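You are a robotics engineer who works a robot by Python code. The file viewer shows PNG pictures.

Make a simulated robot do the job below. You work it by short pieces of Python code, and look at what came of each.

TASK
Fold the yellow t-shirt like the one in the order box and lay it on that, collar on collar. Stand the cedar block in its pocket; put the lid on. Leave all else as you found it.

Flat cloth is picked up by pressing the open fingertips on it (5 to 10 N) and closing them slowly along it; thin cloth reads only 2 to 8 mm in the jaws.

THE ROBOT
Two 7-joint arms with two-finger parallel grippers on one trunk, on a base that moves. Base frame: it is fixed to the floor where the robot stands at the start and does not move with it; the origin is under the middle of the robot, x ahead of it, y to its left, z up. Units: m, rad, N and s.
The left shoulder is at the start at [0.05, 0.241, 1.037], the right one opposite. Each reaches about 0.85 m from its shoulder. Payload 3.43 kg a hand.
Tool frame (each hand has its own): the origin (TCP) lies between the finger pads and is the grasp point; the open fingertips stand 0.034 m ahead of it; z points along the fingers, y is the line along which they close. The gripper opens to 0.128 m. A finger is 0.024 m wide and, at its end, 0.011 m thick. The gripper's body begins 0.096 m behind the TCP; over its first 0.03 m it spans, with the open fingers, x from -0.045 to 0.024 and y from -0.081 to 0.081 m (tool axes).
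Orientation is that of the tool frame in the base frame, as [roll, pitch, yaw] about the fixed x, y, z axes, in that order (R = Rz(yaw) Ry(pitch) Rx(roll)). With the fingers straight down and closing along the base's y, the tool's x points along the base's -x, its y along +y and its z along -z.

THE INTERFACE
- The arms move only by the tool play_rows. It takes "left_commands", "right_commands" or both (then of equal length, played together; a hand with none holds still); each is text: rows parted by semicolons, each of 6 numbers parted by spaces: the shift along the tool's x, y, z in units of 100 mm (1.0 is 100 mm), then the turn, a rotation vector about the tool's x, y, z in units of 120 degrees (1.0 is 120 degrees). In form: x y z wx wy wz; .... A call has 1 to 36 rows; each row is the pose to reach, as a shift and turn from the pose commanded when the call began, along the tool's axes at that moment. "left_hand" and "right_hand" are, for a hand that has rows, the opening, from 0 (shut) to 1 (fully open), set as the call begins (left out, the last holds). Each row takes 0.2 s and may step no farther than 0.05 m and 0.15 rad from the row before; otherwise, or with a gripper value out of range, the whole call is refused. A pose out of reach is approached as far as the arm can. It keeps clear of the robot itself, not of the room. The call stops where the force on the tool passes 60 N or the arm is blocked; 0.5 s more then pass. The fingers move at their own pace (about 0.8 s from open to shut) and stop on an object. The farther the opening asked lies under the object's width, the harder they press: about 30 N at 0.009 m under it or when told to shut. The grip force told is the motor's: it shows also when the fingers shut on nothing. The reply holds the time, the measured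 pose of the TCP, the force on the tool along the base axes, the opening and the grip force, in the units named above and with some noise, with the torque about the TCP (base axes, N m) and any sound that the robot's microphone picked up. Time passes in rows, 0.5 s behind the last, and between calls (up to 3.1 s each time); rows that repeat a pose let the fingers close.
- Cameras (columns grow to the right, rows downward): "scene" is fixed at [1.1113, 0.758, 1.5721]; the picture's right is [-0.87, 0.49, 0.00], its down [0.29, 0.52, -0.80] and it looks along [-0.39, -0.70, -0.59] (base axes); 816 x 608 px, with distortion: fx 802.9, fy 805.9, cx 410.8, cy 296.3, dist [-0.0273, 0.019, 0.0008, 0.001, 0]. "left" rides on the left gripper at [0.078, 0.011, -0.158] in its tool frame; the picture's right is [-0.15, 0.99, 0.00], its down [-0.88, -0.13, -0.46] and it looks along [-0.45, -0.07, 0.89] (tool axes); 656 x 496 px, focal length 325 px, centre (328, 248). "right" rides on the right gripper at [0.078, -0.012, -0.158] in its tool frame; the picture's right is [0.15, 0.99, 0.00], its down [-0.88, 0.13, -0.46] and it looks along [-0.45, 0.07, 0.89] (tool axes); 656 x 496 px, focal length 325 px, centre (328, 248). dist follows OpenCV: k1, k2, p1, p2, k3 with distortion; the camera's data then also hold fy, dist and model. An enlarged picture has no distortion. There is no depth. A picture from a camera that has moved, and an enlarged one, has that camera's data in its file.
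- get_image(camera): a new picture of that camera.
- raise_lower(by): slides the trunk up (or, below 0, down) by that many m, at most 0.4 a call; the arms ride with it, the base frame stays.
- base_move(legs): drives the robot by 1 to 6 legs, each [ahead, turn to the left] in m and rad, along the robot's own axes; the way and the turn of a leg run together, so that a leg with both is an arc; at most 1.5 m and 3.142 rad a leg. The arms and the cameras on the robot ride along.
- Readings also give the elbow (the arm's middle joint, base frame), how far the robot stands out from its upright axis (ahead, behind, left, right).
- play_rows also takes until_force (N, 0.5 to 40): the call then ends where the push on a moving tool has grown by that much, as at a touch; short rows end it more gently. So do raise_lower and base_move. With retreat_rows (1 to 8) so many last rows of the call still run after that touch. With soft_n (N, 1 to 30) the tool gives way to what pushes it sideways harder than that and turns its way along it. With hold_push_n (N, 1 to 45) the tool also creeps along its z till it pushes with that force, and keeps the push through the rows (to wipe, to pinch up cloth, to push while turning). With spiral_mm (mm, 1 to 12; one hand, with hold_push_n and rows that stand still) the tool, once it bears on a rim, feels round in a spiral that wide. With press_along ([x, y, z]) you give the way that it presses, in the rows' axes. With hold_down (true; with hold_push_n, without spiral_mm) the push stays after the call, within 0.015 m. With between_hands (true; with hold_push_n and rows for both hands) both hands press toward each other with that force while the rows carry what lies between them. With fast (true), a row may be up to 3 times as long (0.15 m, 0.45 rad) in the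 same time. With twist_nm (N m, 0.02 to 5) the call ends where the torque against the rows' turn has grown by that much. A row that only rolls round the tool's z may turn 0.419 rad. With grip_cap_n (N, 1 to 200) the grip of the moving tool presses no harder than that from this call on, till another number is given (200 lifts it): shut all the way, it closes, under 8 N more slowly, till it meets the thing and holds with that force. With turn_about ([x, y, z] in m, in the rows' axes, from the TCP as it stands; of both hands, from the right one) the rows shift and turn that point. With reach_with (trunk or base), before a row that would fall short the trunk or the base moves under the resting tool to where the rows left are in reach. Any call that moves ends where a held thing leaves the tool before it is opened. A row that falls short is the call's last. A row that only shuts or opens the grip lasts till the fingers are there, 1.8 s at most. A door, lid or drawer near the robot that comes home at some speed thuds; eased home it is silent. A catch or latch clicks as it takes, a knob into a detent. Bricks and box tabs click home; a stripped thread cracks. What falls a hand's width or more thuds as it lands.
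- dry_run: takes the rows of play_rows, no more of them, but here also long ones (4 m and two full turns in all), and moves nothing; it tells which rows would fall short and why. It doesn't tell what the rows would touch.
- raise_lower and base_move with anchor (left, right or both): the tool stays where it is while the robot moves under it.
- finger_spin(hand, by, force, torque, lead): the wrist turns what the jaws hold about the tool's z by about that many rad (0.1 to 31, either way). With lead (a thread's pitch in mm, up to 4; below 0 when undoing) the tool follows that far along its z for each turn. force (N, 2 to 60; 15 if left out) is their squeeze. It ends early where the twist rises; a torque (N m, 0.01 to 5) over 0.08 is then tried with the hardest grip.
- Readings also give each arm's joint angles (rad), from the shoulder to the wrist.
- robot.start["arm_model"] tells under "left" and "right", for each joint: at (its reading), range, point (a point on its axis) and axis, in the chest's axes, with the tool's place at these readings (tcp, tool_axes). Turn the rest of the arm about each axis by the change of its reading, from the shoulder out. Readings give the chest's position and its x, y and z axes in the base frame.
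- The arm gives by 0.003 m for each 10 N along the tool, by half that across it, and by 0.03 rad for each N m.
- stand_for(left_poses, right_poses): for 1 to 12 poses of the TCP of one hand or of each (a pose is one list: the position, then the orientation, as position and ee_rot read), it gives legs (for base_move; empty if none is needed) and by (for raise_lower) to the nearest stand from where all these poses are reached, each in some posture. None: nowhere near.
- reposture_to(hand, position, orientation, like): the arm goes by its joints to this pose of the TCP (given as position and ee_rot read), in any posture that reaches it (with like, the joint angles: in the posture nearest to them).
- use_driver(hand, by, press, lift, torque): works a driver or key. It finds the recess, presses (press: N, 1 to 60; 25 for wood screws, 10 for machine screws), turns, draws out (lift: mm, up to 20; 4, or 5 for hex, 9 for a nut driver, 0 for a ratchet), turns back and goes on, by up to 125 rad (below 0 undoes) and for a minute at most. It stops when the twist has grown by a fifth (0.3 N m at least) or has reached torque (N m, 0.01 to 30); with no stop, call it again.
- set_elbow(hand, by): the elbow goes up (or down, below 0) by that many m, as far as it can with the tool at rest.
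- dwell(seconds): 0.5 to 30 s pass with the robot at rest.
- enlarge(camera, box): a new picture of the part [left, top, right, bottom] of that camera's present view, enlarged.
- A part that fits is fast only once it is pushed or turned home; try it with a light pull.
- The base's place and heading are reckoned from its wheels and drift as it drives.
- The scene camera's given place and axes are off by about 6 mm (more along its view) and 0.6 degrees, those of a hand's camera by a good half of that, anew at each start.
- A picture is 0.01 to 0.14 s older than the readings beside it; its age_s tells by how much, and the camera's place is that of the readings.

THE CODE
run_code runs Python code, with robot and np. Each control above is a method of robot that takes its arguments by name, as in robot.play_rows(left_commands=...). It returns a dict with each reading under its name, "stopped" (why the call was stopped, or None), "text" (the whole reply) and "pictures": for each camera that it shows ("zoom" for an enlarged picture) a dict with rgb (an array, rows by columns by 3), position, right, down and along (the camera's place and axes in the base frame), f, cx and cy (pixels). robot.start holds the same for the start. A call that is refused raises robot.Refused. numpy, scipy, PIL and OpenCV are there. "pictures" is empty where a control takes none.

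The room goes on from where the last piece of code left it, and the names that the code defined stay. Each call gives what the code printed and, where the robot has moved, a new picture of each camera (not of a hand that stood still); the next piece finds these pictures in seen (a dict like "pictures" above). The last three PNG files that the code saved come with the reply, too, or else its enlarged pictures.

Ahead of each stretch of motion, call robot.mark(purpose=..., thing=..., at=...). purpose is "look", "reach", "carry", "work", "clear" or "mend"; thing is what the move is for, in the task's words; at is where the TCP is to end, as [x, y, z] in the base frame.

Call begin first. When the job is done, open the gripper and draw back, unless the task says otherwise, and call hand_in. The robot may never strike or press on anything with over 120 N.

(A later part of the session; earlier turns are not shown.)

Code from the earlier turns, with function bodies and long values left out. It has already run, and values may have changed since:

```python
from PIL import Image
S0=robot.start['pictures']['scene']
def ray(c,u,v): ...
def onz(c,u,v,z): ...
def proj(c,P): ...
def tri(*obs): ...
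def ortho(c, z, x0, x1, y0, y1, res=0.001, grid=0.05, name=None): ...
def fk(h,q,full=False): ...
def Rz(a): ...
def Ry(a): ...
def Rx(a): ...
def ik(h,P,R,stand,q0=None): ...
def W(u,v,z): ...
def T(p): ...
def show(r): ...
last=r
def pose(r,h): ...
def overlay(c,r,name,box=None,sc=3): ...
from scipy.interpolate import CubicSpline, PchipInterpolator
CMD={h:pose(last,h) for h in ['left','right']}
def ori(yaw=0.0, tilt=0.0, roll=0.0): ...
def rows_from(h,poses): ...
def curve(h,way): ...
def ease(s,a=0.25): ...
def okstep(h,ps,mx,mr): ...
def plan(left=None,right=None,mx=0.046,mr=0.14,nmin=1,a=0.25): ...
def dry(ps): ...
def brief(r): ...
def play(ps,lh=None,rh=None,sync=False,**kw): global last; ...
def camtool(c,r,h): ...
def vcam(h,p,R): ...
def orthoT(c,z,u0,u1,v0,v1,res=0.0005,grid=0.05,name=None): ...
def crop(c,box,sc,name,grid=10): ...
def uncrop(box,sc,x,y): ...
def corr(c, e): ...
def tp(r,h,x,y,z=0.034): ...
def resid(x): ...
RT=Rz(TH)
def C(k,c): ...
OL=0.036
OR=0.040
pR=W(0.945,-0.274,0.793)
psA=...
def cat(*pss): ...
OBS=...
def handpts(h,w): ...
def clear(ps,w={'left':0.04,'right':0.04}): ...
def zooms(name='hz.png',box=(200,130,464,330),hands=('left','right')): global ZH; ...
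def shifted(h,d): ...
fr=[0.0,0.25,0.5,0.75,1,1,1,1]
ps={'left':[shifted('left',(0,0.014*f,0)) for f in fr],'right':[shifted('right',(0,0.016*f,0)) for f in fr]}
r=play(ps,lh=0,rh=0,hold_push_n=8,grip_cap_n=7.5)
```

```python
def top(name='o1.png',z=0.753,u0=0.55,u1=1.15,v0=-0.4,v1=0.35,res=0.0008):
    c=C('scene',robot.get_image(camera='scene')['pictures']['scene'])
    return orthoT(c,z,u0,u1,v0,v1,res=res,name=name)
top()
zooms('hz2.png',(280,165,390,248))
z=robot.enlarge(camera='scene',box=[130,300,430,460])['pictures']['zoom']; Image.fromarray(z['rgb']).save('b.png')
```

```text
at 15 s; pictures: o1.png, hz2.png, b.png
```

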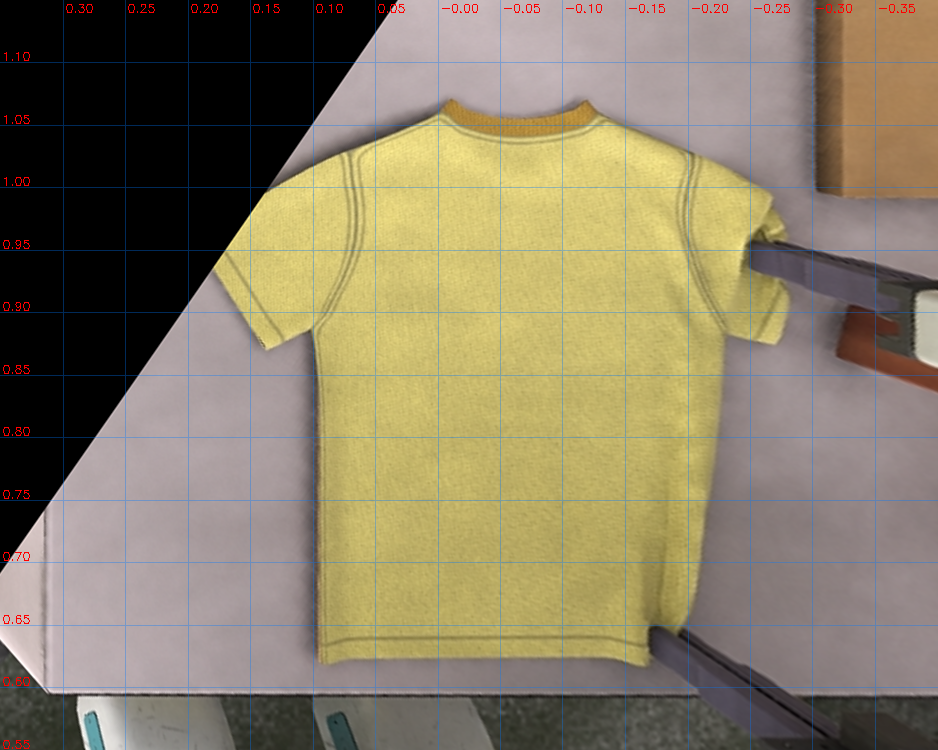

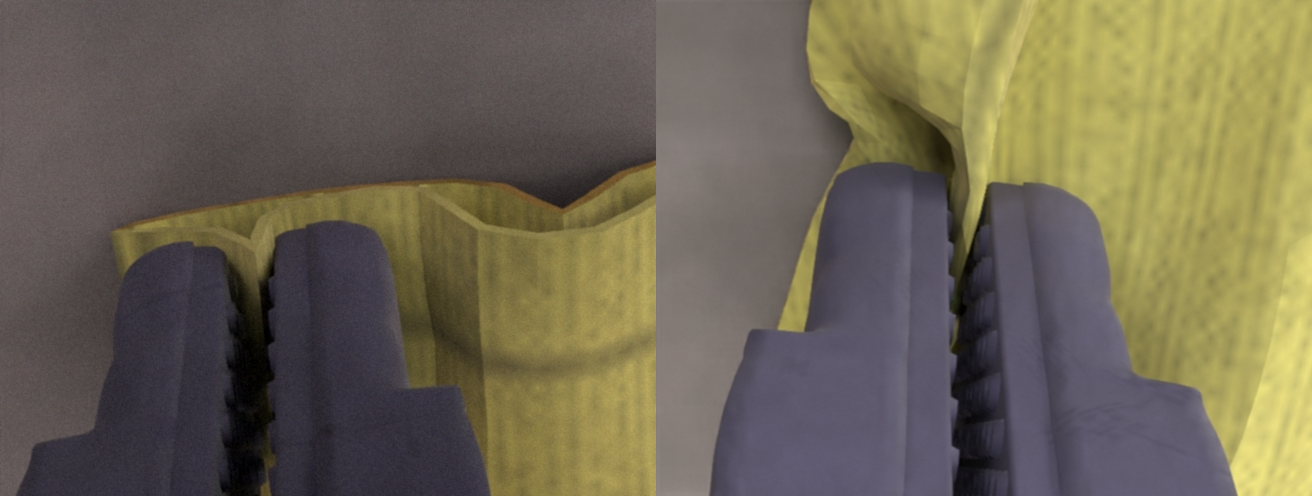

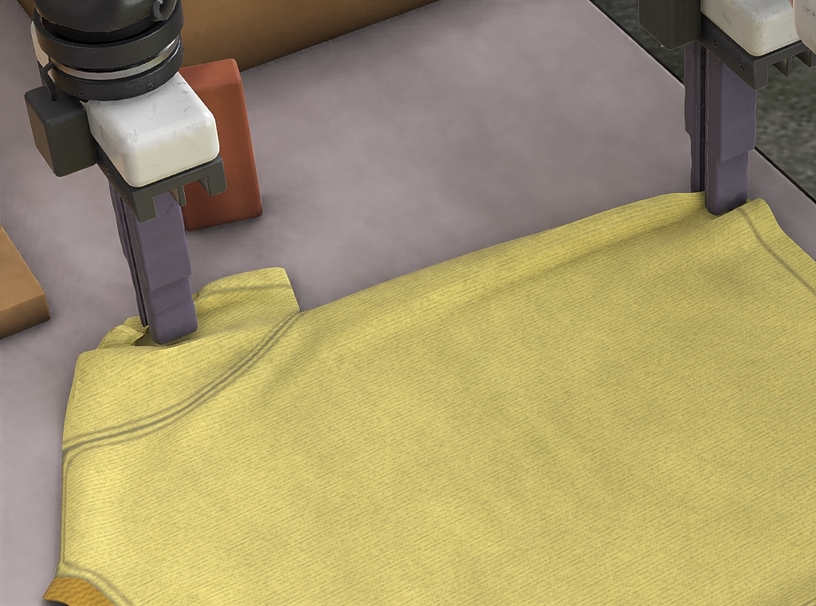

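```python
def tip(u,v,z,R): return (W(u,v,z)-0.034*R[:,2],R)
def tipof(h): 
    p,R=CMD[h]; return T(p+0.034*R[:,2])
for h in CMD: CMD[h]=(CMD[h][0]+np.array([0,0,-0.002]),CMD[h][1])   # the push took the aim about 2 mm lower
def arc(h,u1,v1,z1,H,e0,e1):
    a=tipof(h)
    def f(s):
        c=(1-np.cos(np.pi*s))/2
        e=np.array(e0)*(1-s)+np.array(e1)*s
        return tip(a[0]+(u1-a[0])*c,a[1]+(v1-a[1])*c,a[2]+(z1-a[2])*c+H*np.sin(np.pi*s),ori(*e))
    return f
ps=plan(left=arc('left',0.638,-0.090,0.772,0.042,(0,0,0),(0,0,-0.35)),right=arc('right',0.945,-0.030,0.775,0.095,(0,0,0),(0,0.28,-0.3)),mx=0.03)
print(len(ps['left'])); dry(ps); clear(ps,{'left':0.004,'right':0.004})
robot.mark(purpose='work',thing='yellow t-shirt',at=ps['right'][-1][0].tolist())
r=play(ps,grip_cap_n=25)
top(); zooms(box=(130,60,530,362))
```

```text
17
every row is in reach
left {}
right {'block': np.float64(0.037), 'lid': np.float64(0.051)}
t 18.5 stopped None
   left uvz [ 0.6387 -0.078   0.8016] F [0.4, 1.7, 1.4] w 0.0025 g 29.9 err mm [ 0.7  0.3 -2.3]
   right uvz [ 0.9359 -0.0203  0.8029] F [0.7, -0.2, -0.6] w 0.0023 g 29.8 err mm [ 0.3  0.1 -3.3]
at 19 s; pictures: scene, right, left, o1.png, hz.png
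```

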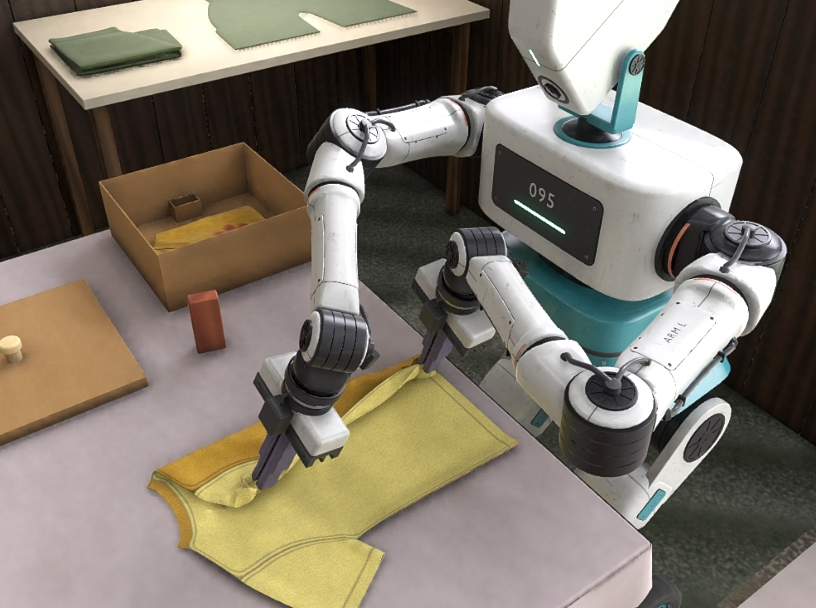

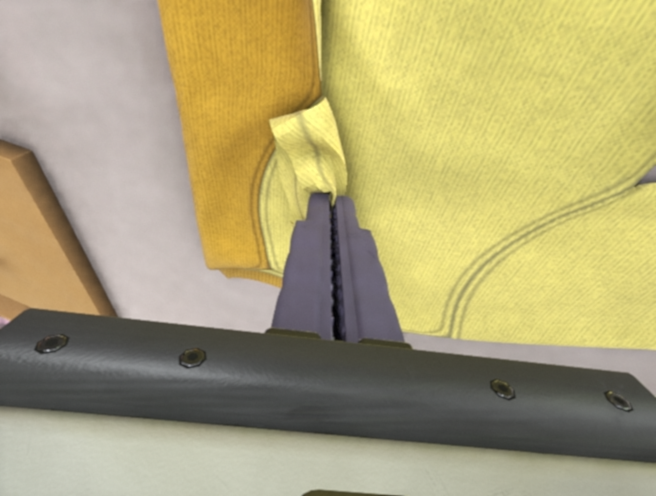

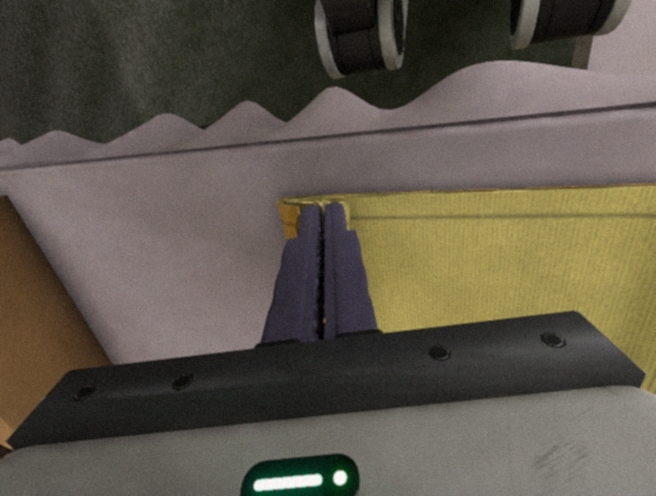

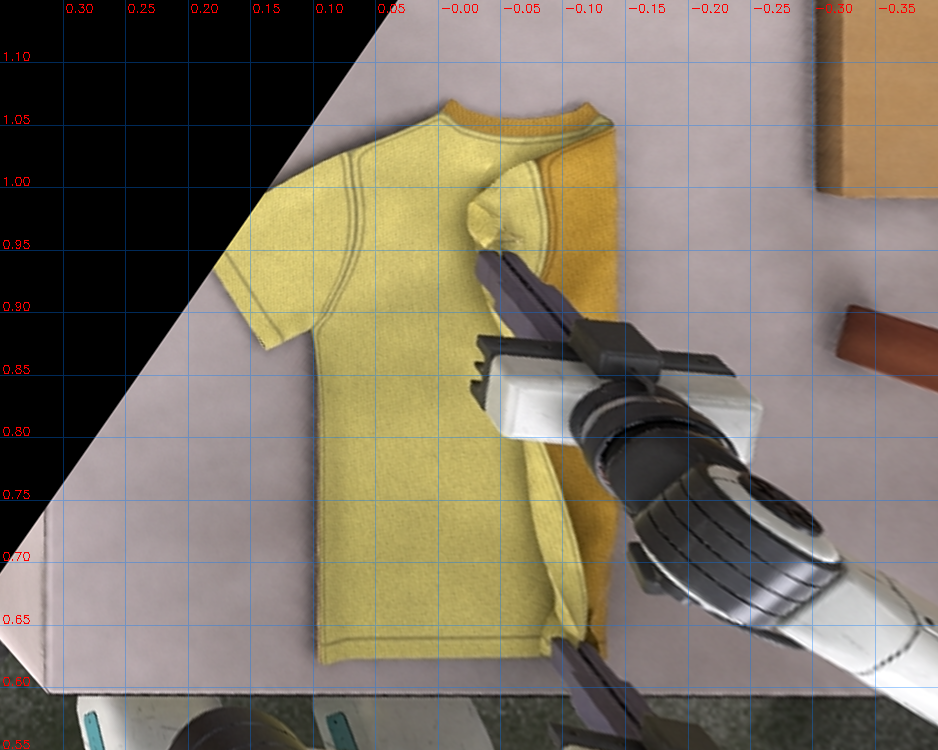

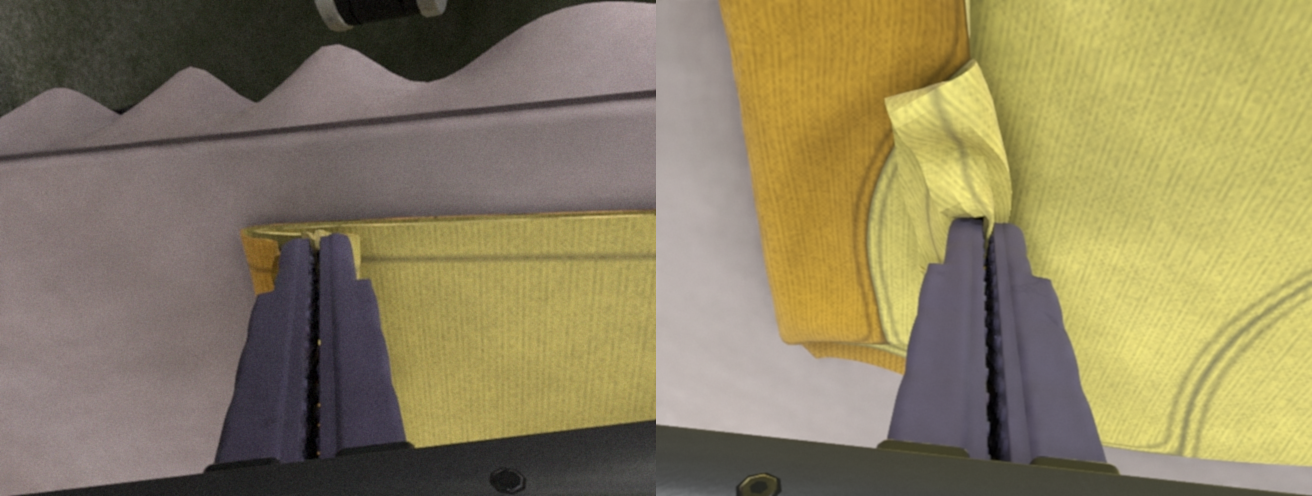

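```python
def sz(box,name):
    z=robot.enlarge(camera='scene',box=list(box))['pictures']['zoom']; Image.fromarray(z['rgb']).save(name); return z
za=sz((330,330,480,442),'a.png'); zc=sz((140,420,310,547),'b.png')
a=orthoT(C('right',seen['right']),0.755,0.8,1.1,-0.2,0.1,res=0.0005)
b=orthoT(C('left',seen['left']),0.755,0.55,0.85,-0.2,0.1,res=0.0005)
Image.fromarray(np.hstack([a,b])).save('c.png')
```

```text
Traceback (most recent call last):
  File "code21", line 6, in <module>
    Image.fromarray(np.hstack([a,b])).save('c.png')
                    ~~~~~~~~~^^^^^^^
ValueError: all the input array dimensions except for the concatenation axis must match exactly, but along dimension 0, the array at index 0 has size 601 and the array at index 1 has size 600
at 19 s; pictures: a.png, b.png
```

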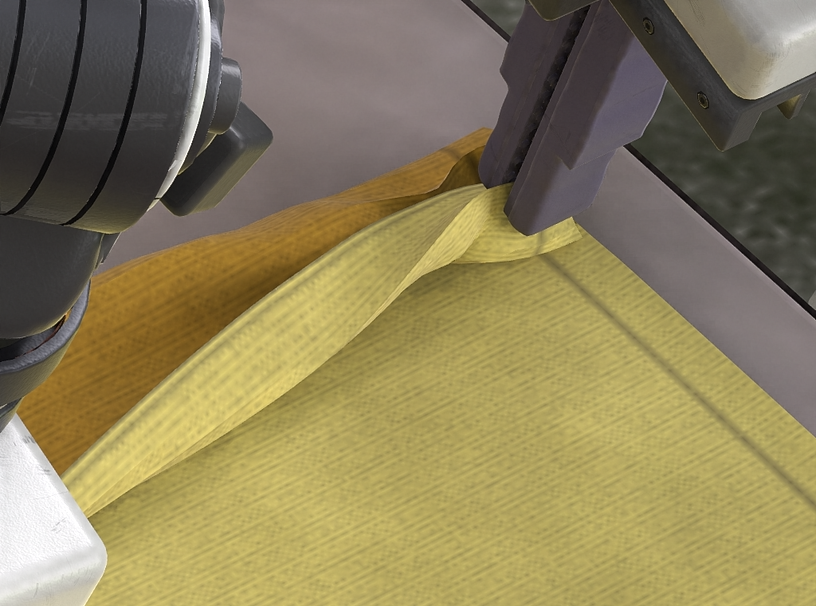

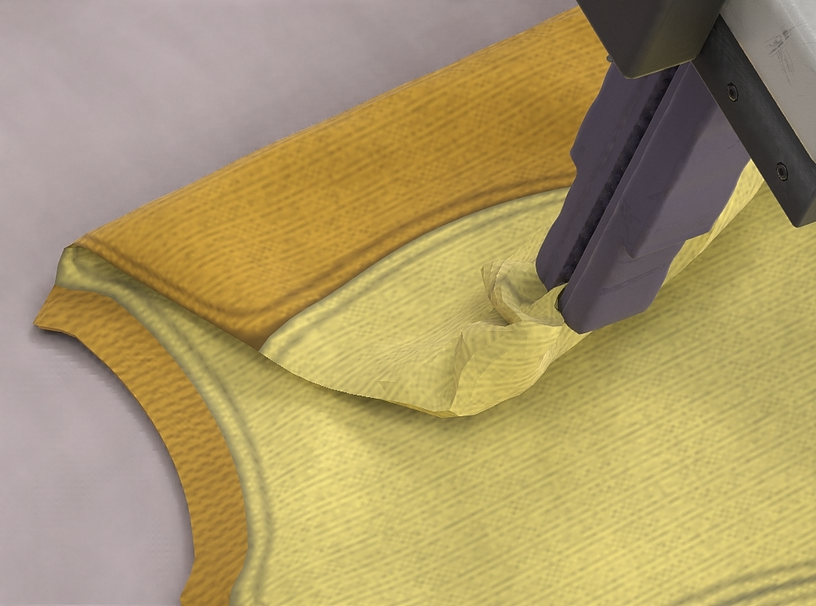

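```python
def hs(ims,name):
    m=min(i.shape[0] for i in ims); Image.fromarray(np.hstack([i[:m] for i in ims])).save(name)
Rn=C('right',robot.get_image(camera='right')['pictures']['right']); Ln=C('left',robot.get_image(camera='left')['pictures']['left']); Sn=C('scene',robot.get_image(camera='scene')['pictures']['scene'])
print(T(Rn['position']),T(Ln['position']),T(Sn['position']))
hs([orthoT(c,0.755,0.58,1.1,-0.2,0.2,res=0.0007) for c in (Rn,Ln)],'c.png')
for nm,o in {'pitL':[(Rn,637,184),(Sn,359,539)],'shL':[(Rn,445,336),(Sn,238,579)],'fold top':[(Rn,207,268),(C('scene',zc),80,236)],'neckR':[(Rn,228,278),(C('scene',zc),34,324)],'hem fold':[(Ln,278,200),(C('scene',za),486,127)]}.items():
    p,e=tri(*o); print(nm,T(p),e)
```

```text
[0.8278 0.0046 0.9233] [ 0.5614 -0.0121  0.9433] [1.1949 0.6283 1.5729]
pitL [0.8863 0.1046 0.7551] [0.0006, 0.0006]
shL [1.0314 0.0741 0.7583] [0.0, 0.0]
fold top [ 1.0493 -0.1293  0.7652] [0.0003, 0.0003]
neckR [ 1.0689 -0.1175  0.7534] [0.0005, 0.0005]
hem fold [ 0.6272 -0.1267  0.7599] [0.0007, 0.0007]
at 19 s; pictures: c.png
```

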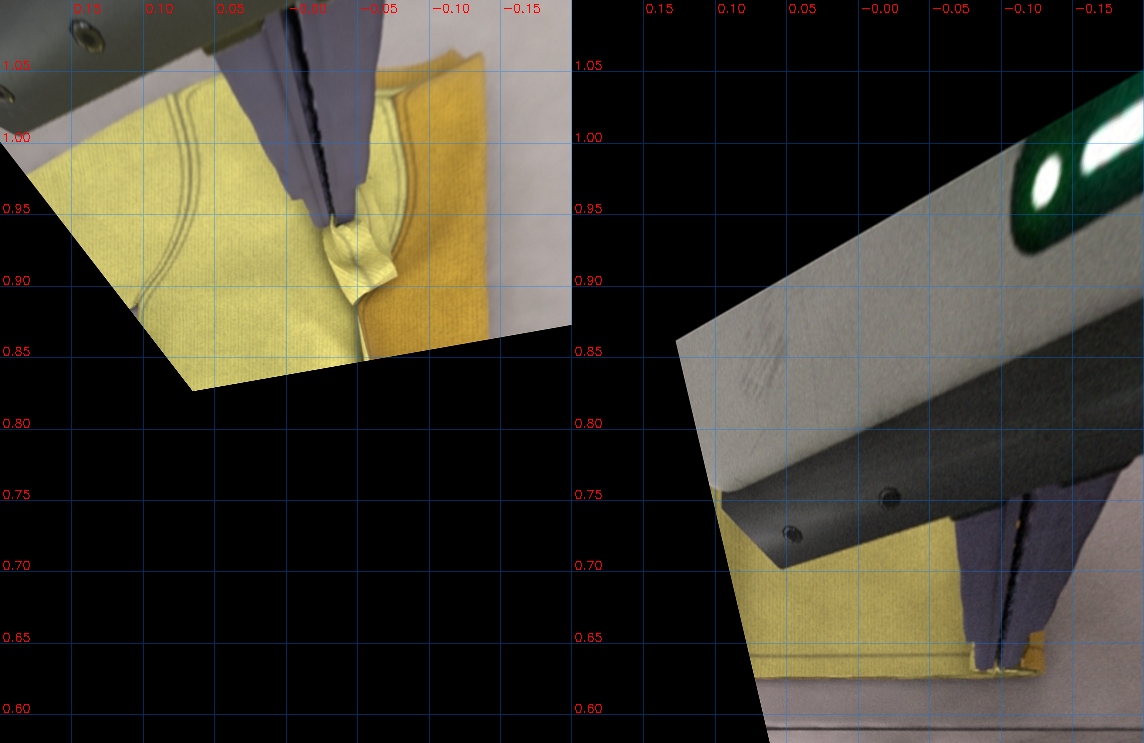

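```python
zooms('hz2.png',(265,160,375,243))
sz((395,340,455,385),'a.png');
```

```text
at 19 s; pictures: hz2.png, a.png
```

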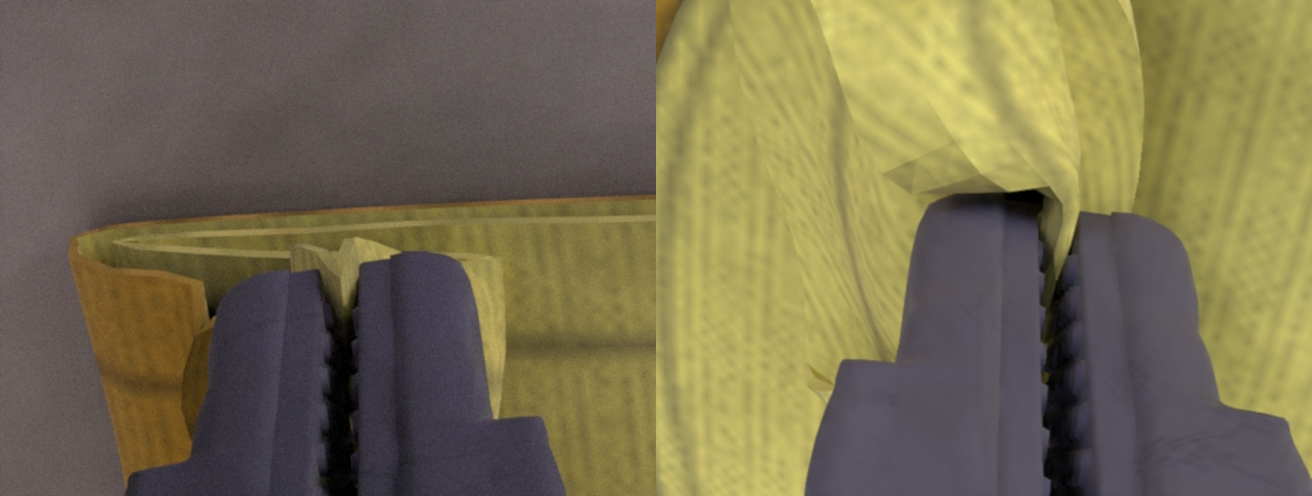

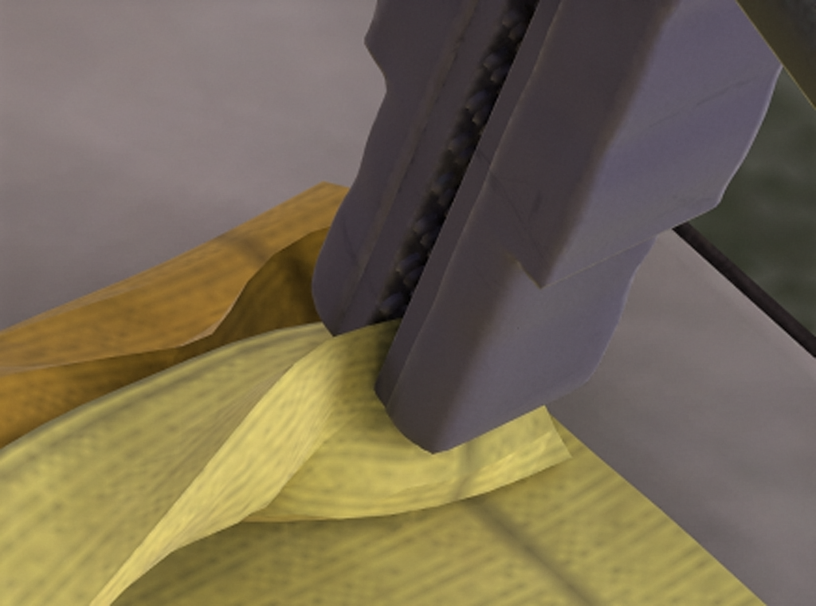

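```python
def resync(h): CMD[h]=pose(last,h)
for h in CMD: CMD[h]=(np.array(last[h+'_position']),CMD[h][1])
print(tipof('left'),tipof('right'))
def tipcurve(h,way,e0):
    # way: (u,v,z,yaw,tilt,roll) of the fingertips at evenly spaced times
    A=np.array([np.r_[tipof(h),e0]]+[list(w) for w in way]); t=np.linspace(0,1,len(A)); f=CubicSpline(t,A,bc_type='natural') if len(A)>2 else (lambda s:A[0]*(1-s)+A[1]*s)
    def g(s):
        a=f(s); return tip(a[0],a[1],a[2],ori(*a[3:]))
    return g
wl=[(0.638,-0.118,0.786,0,0,-0.4),(0.639,-0.146,0.791,0,0,-0.5),(0.639,-0.148,0.790,0,0,-0.65),(0.639,-0.130,0.784,0,0,-0.82),(0.638,-0.116,0.773,0,0,-0.95)]
wr=[(0.945,-0.075,0.835,0,0.28,-0.3),(0.945,-0.138,0.866,0,0.3,-0.35),(0.945,-0.138,0.866,0,0.35,-0.5),(0.945,-0.085,0.835,0,0.42,-0.68),(0.945,-0.052,0.777,0,0.48,-0.82)]
ps=plan(left=tipcurve('left',wl,(0,0,-0.35)),right=tipcurve('right',wr,(0,0.28,-0.3)),mx=0.03)
print(len(ps['left'])); dry(ps)
for h in ps:
    print(h,'lowest body z',min(((p+handpts(h,0.004)@R.T)[:,2]).min() for p,R in ps[h]))
for a,b in zip(ps['left'],ps['right']): print(T(a[0]+0.034*a[1][:,2]),T(b[0]+0.034*b[1][:,2]))
```

```text
[ 0.6387 -0.0897  0.7697] [ 0.9453 -0.0299  0.7717]
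18
right hand would fall short: row 16, 17, 18 (row 16: the arm would meet the robot's body; short by 0.008 m and 0.017 rad; no clear posture reaches the last pose from here; it does with the base 0.1 m ahead and 0.0 to the left; it does with the tool turned by [0.227, 0.122, 0.087] rad about the base axes; with reach_with the robot looks for a place from which the rows are in reach)
left lowest body z 0.762425598437738
right lowest body z 0.763714677653892
[ 0.6386 -0.0908  0.7704] [ 0.9453 -0.0314  0.7746]
[ 0.6385 -0.0941  0.7728] [ 0.9453 -0.036   0.7832]
[ 0.6382 -0.0997  0.7766] [ 0.9452 -0.044   0.7973]
[ 0.638  -0.1078  0.7814] [ 0.9451 -0.0565  0.8159]
[ 0.638  -0.1186  0.7862] [ 0.945  -0.0761  0.8359]
[ 0.6383 -0.1303  0.7892] [ 0.945  -0.1013  0.8513]
[ 0.6388 -0.1408  0.7906] [ 0.945  -0.1258  0.8616]
[ 0.6391 -0.148   0.7911] [ 0.945  -0.1426  0.8677]
[ 0.6391 -0.1507  0.791 ] [ 0.945  -0.1479  0.8697]
[ 0.639  -0.1493  0.7904] [ 0.945  -0.1423  0.8677]
[ 0.639  -0.1445  0.7891] [ 0.945  -0.1271  0.8614]
[ 0.6391 -0.1376  0.787 ] [ 0.945  -0.1064  0.8509]
[ 0.639  -0.1303  0.7842] [ 0.945  -0.0859  0.8359]
[ 0.6388 -0.1245  0.7806] [ 0.945  -0.0708  0.8172]
[ 0.6385 -0.1205  0.7774] [ 0.945  -0.0617  0.8002]
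[ 0.6382 -0.118   0.775 ] [ 0.945  -0.0562  0.7874]
[ 0.6381 -0.1165  0.7735] [ 0.945  -0.053   0.7796]
[ 0.638 -0.116  0.773] [ 0.945 -0.052  0.777]
at 19 s; pictures: scene
```

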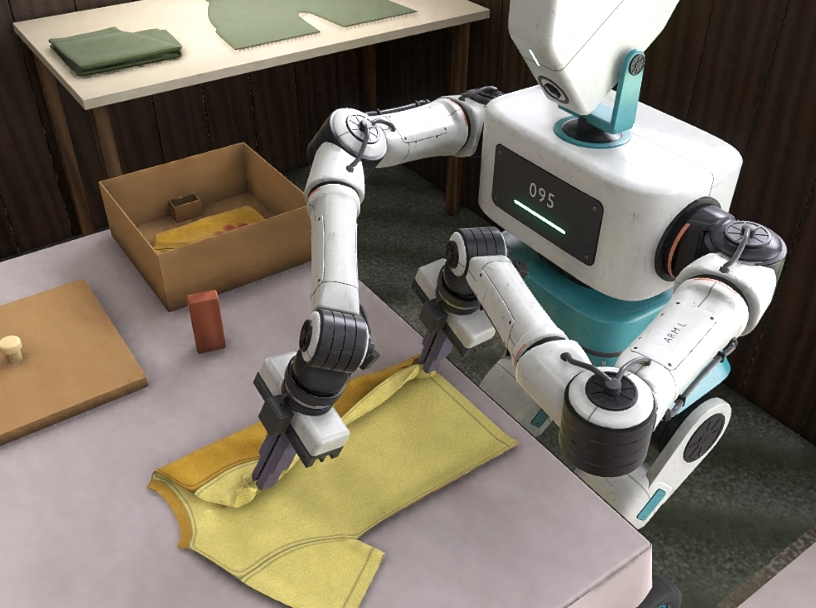

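```python
def tryset(tl,rl):
    wr=[(0.945,-0.075,0.835,0,0.28,-0.3),(0.945,-0.138,0.866,0,0.28,-0.35),(0.945,-0.138,0.866,0,0.3,rl*0.62),(0.945,-0.085,0.835,0,(0.3+tl)/2,rl*0.84),(0.945,-0.052,0.777,0,tl,rl)]
    ps=plan(left=tipcurve('left',wl,(0,0,-0.35)),right=tipcurve('right',wr,(0,0.28,-0.3)),mx=0.03)
    sv=dict(CMD); CMD.update({h:p[-1] for h,p in ps.items()})
    p2=plan(left=tipcurve('left',[(0.638,-0.08,0.777,0,0,-0.9),(0.64,-0.04,0.81,0,0,-0.6)],(0,0,-0.95)),right=tipcurve('right',[(0.945,-0.01,0.778,0,tl,rl*0.7),(0.94,0.03,0.81,0,tl,rl*0.3)],(0,tl,rl)),mx=0.03)
    CMD.update(sv); print(tl,rl); dry(cat(ps,p2)); return ps,p2
for tl,rl in [(0.36,-0.75),(0.36,-0.65),(0.42,-0.7)]: tryset(tl,rl)
```

```text
0.36 -0.75
right hand would fall short: row 16, 17, 18, 19, 20, 21 (row 16: the arm would meet the robot's body; short by 0.015 m and 0.017 rad; another posture of the arm reaches the last pose; with reach_with the robot looks for a place from which the rows are in reach)
0.36 -0.65
every row is in reach
0.42 -0.7
every row is in reach
at 19 s; pictures: scene
```

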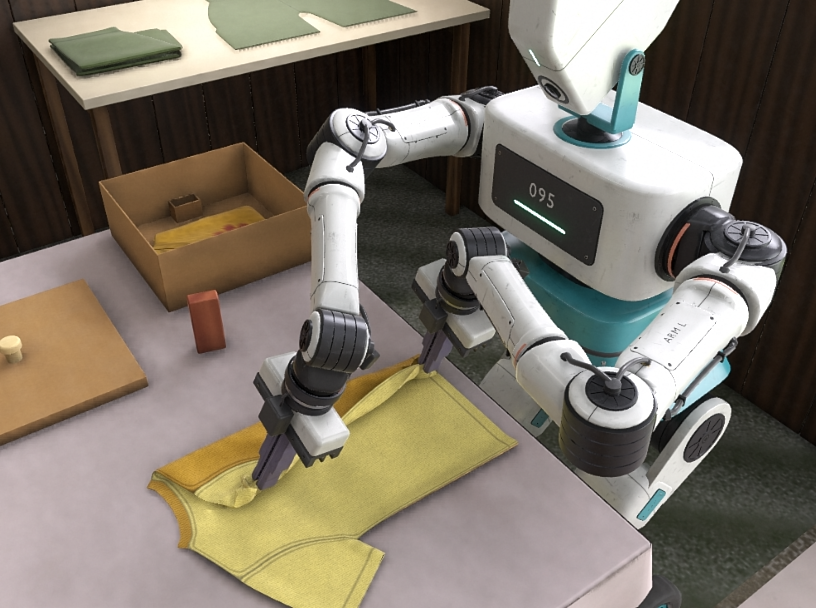

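```python
ps,p2=tryset(0.42,-0.7)
robot.mark(purpose='mend',thing='yellow t-shirt',at=ps['right'][-1][0].tolist())
r=play(ps)
def pics():
    global Rn,Ln,Sn
    Rn=C('right',robot.get_image(camera='right')['pictures']['right']); Ln=C('left',robot.get_image(camera='left')['pictures']['left']); Sn=C('scene',robot.get_image(camera='scene')['pictures']['scene'])
pics()
hs([orthoT(c,0.758,0.58,1.1,-0.25,0.15,res=0.0008) for c in (Sn,Rn,Ln)],'c.png')
zooms('hz2.png',(230,130,420,274))
```

```text
0.42 -0.7
every row is in reach
t 23.5 stopped None
   left uvz [ 0.6375 -0.0886  0.7926] F [2.9, 0.0, 2.8] w 0.0025 g 29.8 err mm [-0.5 -0.2 -0.2]
   right uvz [ 0.9315 -0.0316  0.8012] F [1.9, 1.3, -2.6] w 0.0023 g 30.2 err mm [0.4 0.4 0.5]
at 23 s; pictures: scene, right, left, c.png, hz2.png
```

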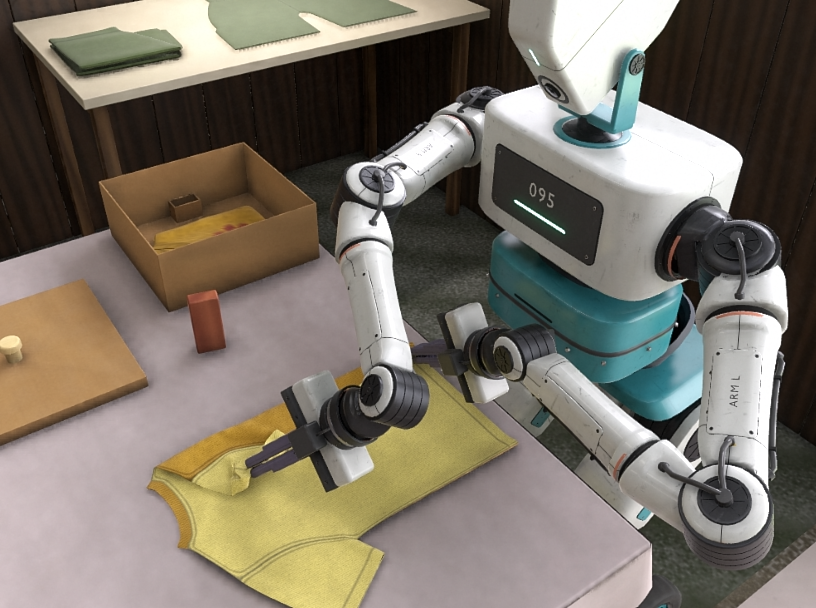

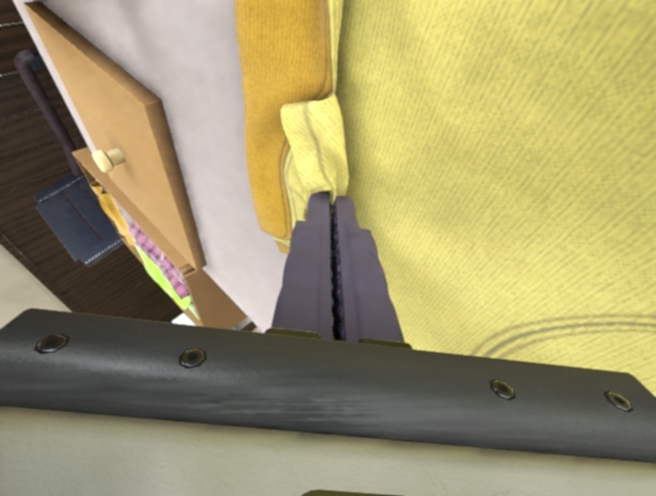

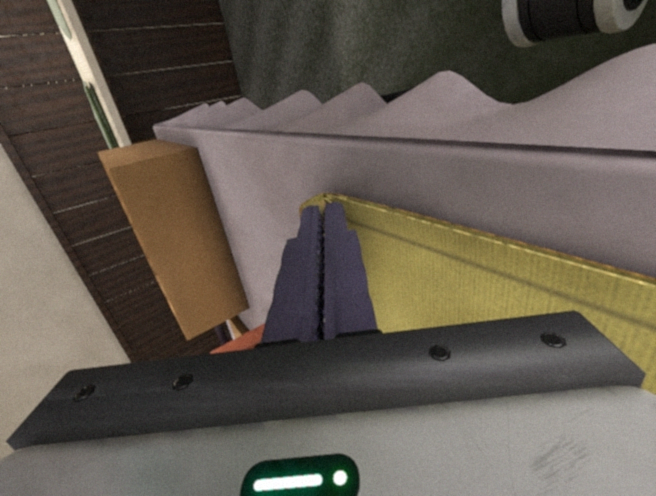

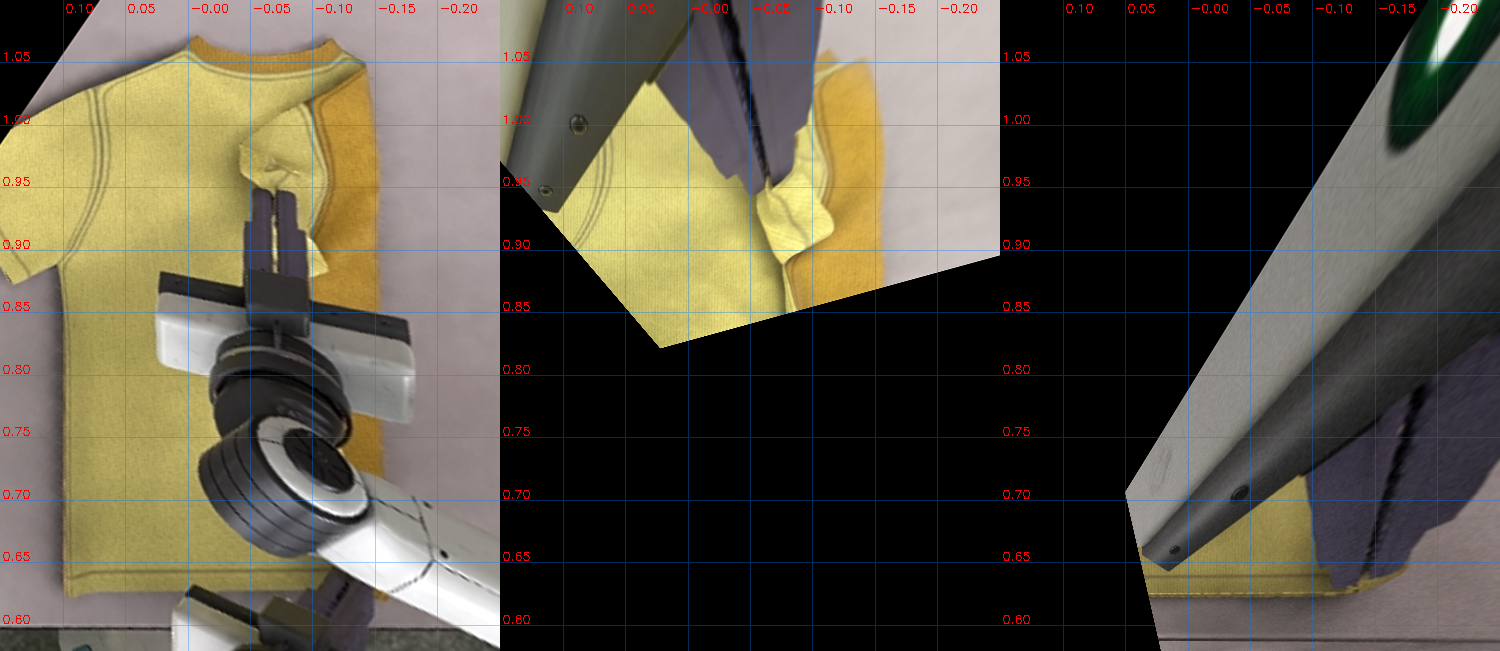

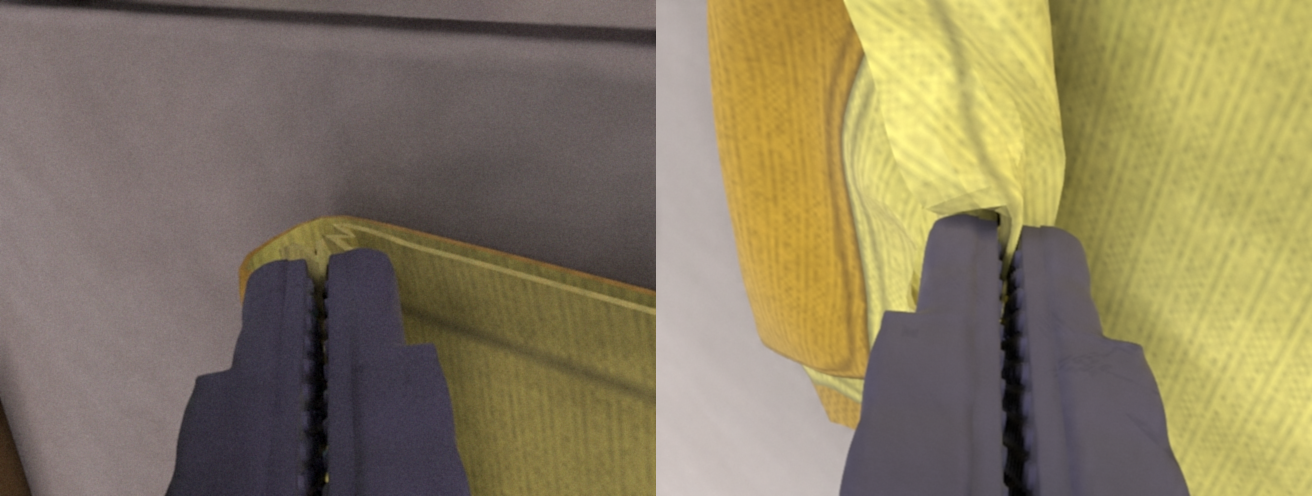

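```python
wl=[(0.638,-0.092,0.775,0,0,-0.62),(0.638,-0.064,0.768,0,0,-0.25),(0.642,-0.032,0.775,0,0,-0.05),(0.68,0.04,0.84,0,0,0)]
wr=[(0.945,-0.022,0.773,0,0.38,-0.42),(0.945,0.008,0.767,0,0.33,-0.15),(0.943,0.040,0.772,0,0.3,-0.02),(0.91,0.035,0.84,0,0.2,0)]
p2=plan(left=tipcurve('left',wl,(0,0,-0.95)),right=tipcurve('right',wr,(0,0.42,-0.7)),mx=0.035)
ps=cat({h:[CMD[h]] for h in p2},p2)
for h in ps: print(h,[round(float(((p+handpts(h,0.019)@R.T)[:,2]).min()),3) for p,R in ps[h]])
d=dry(ps)
if 'every row' in d['text']:
    robot.mark(purpose='clear',thing='yellow t-shirt',at=ps['right'][-1][0].tolist())
    r=play(ps,lh=0.019/0.128,rh=0.019/0.128)
    pics()
    hs([orthoT(c,0.758,0.58,1.1,-0.2,0.2,res=0.0008) for c in (Sn,Rn,Ln)],'c.png')
```

```text
left [0.756, 0.757, 0.758, 0.76, 0.762, 0.763, 0.764, 0.763, 0.763, 0.764, 0.77, 0.786, 0.807, 0.825, 0.836, 0.84]
right [0.76, 0.76, 0.76, 0.76, 0.76, 0.761, 0.761, 0.761, 0.759, 0.759, 0.764, 0.78, 0.802, 0.822, 0.834, 0.838]
every row is in reach
t 32.0 stopped None
   left uvz [0.6797 0.0397 0.8741] F [0.4, 0.6, -0.3] w 0.0194 g 0.1 err mm [-0.3 -0.3  0.1]
   right uvz [0.9028 0.0352 0.8736] F [0.0, -2.9, -0.7] w 0.0194 g 0.0 err mm [-0.4  0.2  0.3]
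at 32 s; pictures: scene, right, left, c.png
```

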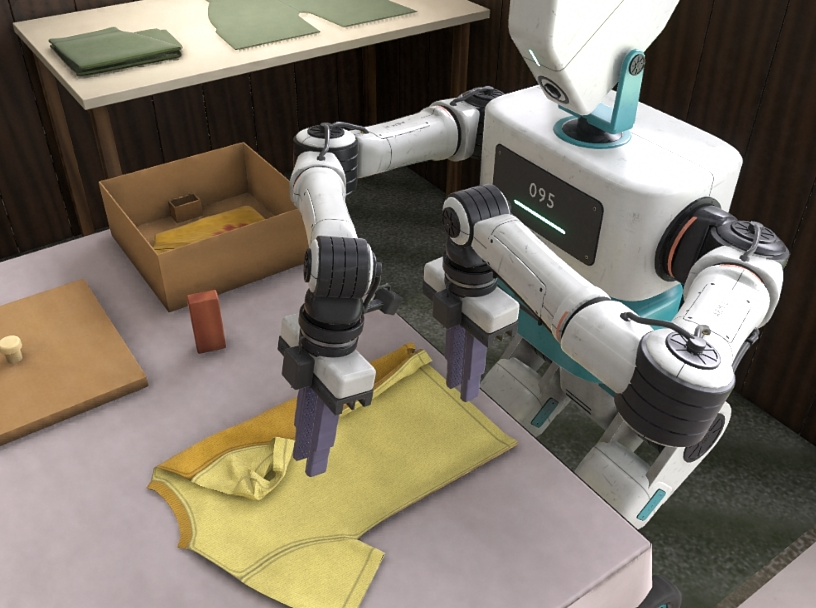

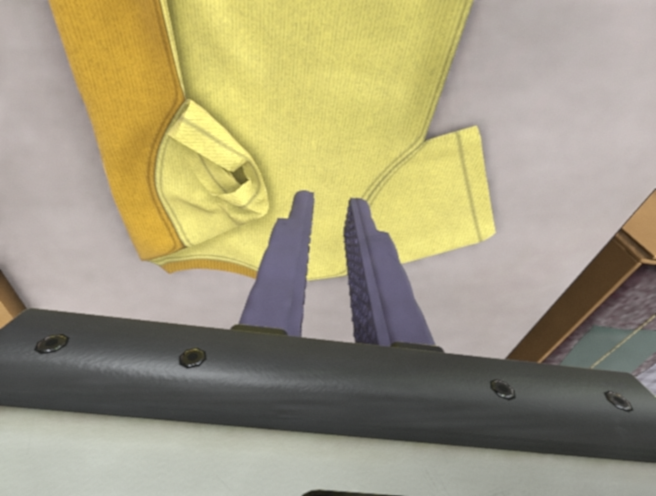

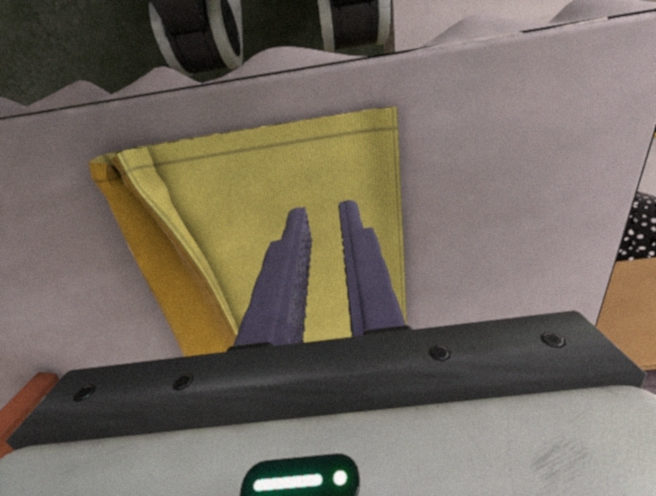

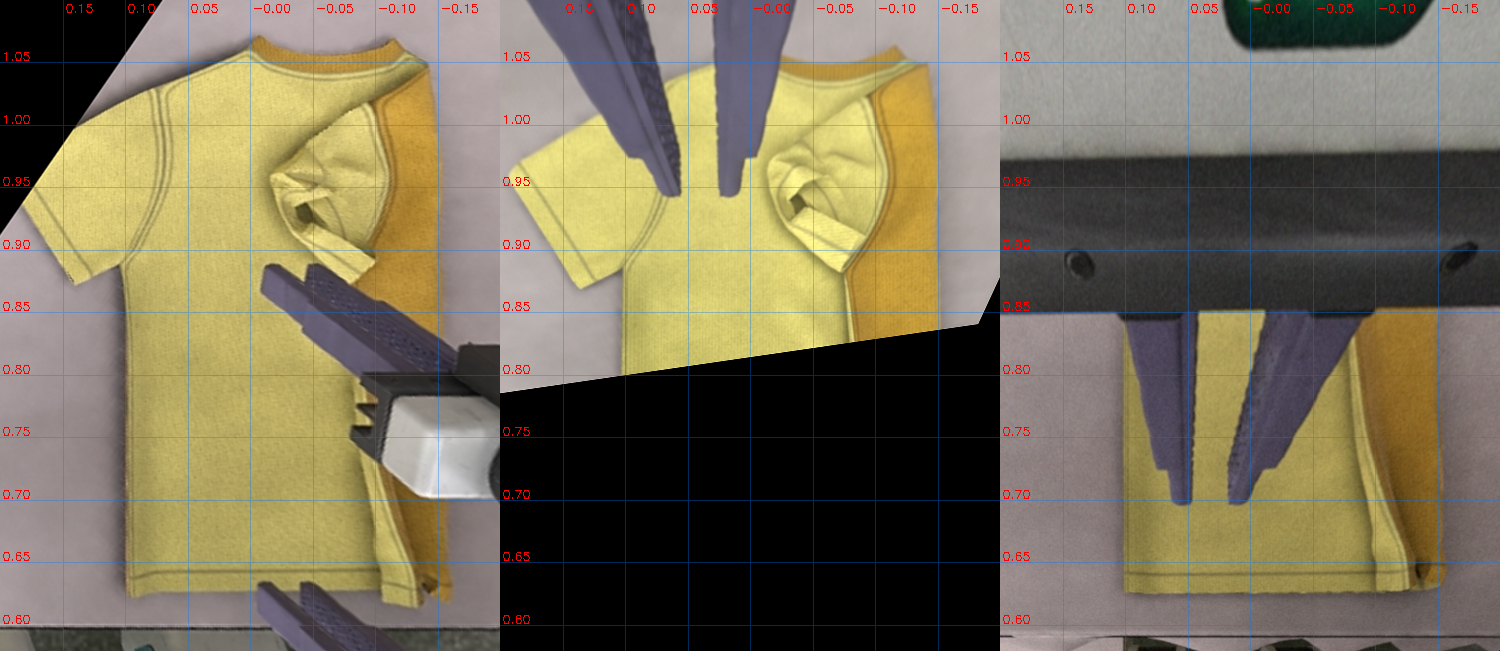

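```python
sz((370,330,450,390),'a.png'); sz((180,420,310,517),'b.png')
a=robot.enlarge(camera='left',box=[70,120,200,218])['pictures']['zoom']; b=robot.enlarge(camera='right',box=[110,80,330,246])['pictures']['zoom']
hs([a['rgb'],b['rgb']],'c.png')
c=C('scene',S0)
for nm,(u,v,z) in {'t2 corner':(85,108,0.75),'t2 leg foot':(453,212,0),'t2 back leg foot':(371,157,0),'t2 edge':(465,22,0.75),'wall foot':(560,262,0),'wall foot2':(400,160,0),'tbl right edge':(0,261,0.75),'tbl right edge2':(108,230,0.75)}.items(): print(nm,T(onz(c,u,v,z)))
```

```text
t2 corner [ 0.7626 -1.3617  0.75  ]
t2 leg foot [-0.4932 -1.43    0.    ]
t2 back leg foot [-0.4827 -1.9881  0.    ]
t2 edge [-0.4454 -1.3622  0.75  ]
wall foot [-0.596  -0.9515  0.    ]
wall foot2 [-0.5699 -1.8964  0.    ]
tbl right edge [ 1.0991 -0.7735  0.75  ]
tbl right edge2 [ 0.9026 -0.7673  0.75  ]
at 32 s; pictures: a.png, b.png, c.png
```

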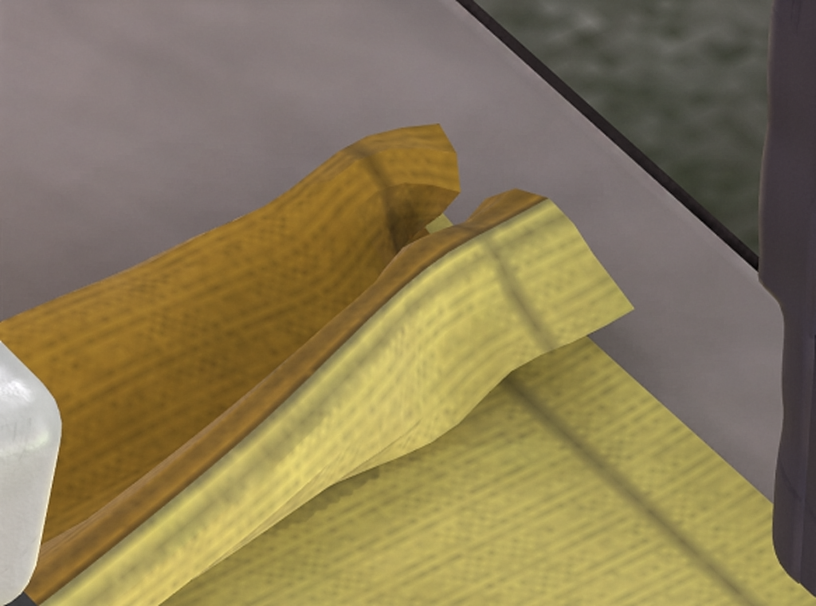

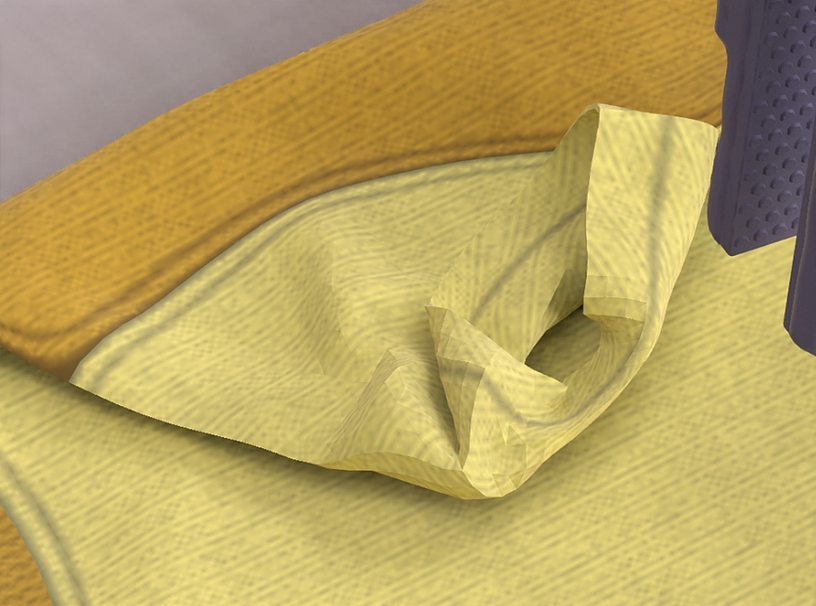

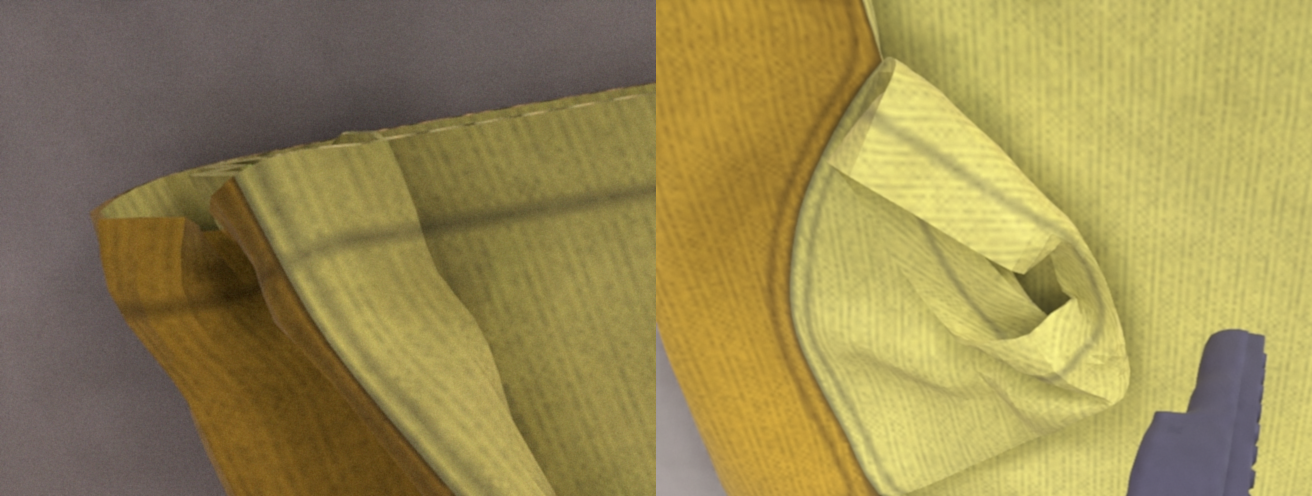

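```python
def ez(cam,box): return C(cam,robot.enlarge(camera=cam,box=list(box))['pictures']['zoom'])
A=ez('scene',(370,330,450,390)); B=ez('scene',(180,420,310,517)); La=ez('left',(70,120,200,218)); Rb=ez('right',(110,80,330,246))
def t3(nm,*o):
    p,e=tri(*o); print(nm,T(p),e); return T(p)
t3('seam end',(A,548,198),(La,238,178)); t3('inner loop',(A,634,308),(La,388,140)); t3('bulge',(A,440,124),(La,100,218)); t3('bulge2',(A,459,190),(La,190,220))
t3('seam at stitch',(A,487,236),(La,285,262))
t3('cuff low',(B,598,104),(Rb,176,166)); t3('cuff a',(B,430,305),(Rb,379,338)); t3('cuff a2',(B,430,305),(Rb,340,335)); t3('cuff b',(B,567,388),(Rb,415,298)); t3('cuff c',(B,584,310),(Rb,358,270)); t3('top bend',(B,485,497),(Rb,465,398)); t3('pit',(B,718,127),(Rb,233,60))
t3('shoulder',(B,70,380),(Rb,230,494))
```

```text
seam end [ 0.6288 -0.1142  0.7778] [0.0002, 0.0002]
inner loop [ 0.6275 -0.0939  0.77  ] [0.0002, 0.0002]
bulge [ 0.6315 -0.1384  0.7769] [0.0002, 0.0002]
bulge2 [ 0.6345 -0.1288  0.7717] [0.0004, 0.0004]
seam at stitch [ 0.6417 -0.1121  0.7782] [0.0001, 0.0001]
cuff low [ 0.9009 -0.079   0.7825] [0.0007, 0.0007]
cuff a [ 0.9504 -0.0432  0.7761] [0.0086, 0.0086]
cuff a2 [ 0.9506 -0.0516  0.7717] [0.0045, 0.0045]
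cuff b [ 0.9365 -0.0282  0.7639] [0.0007, 0.0007]
cuff c [ 0.9264 -0.0406  0.7704] [0.0017, 0.0017]
top bend [ 0.9643 -0.0123  0.7662] [0.0022, 0.0022]
pit [ 0.8787 -0.0675  0.7717] [0.0003, 0.0003]
shoulder [ 1.0188 -0.0897  0.7614] [0.0001, 0.0001]
at 32 s; pictures: 102_zoom.png, 103_zoom.png, 104_zoom.png
```

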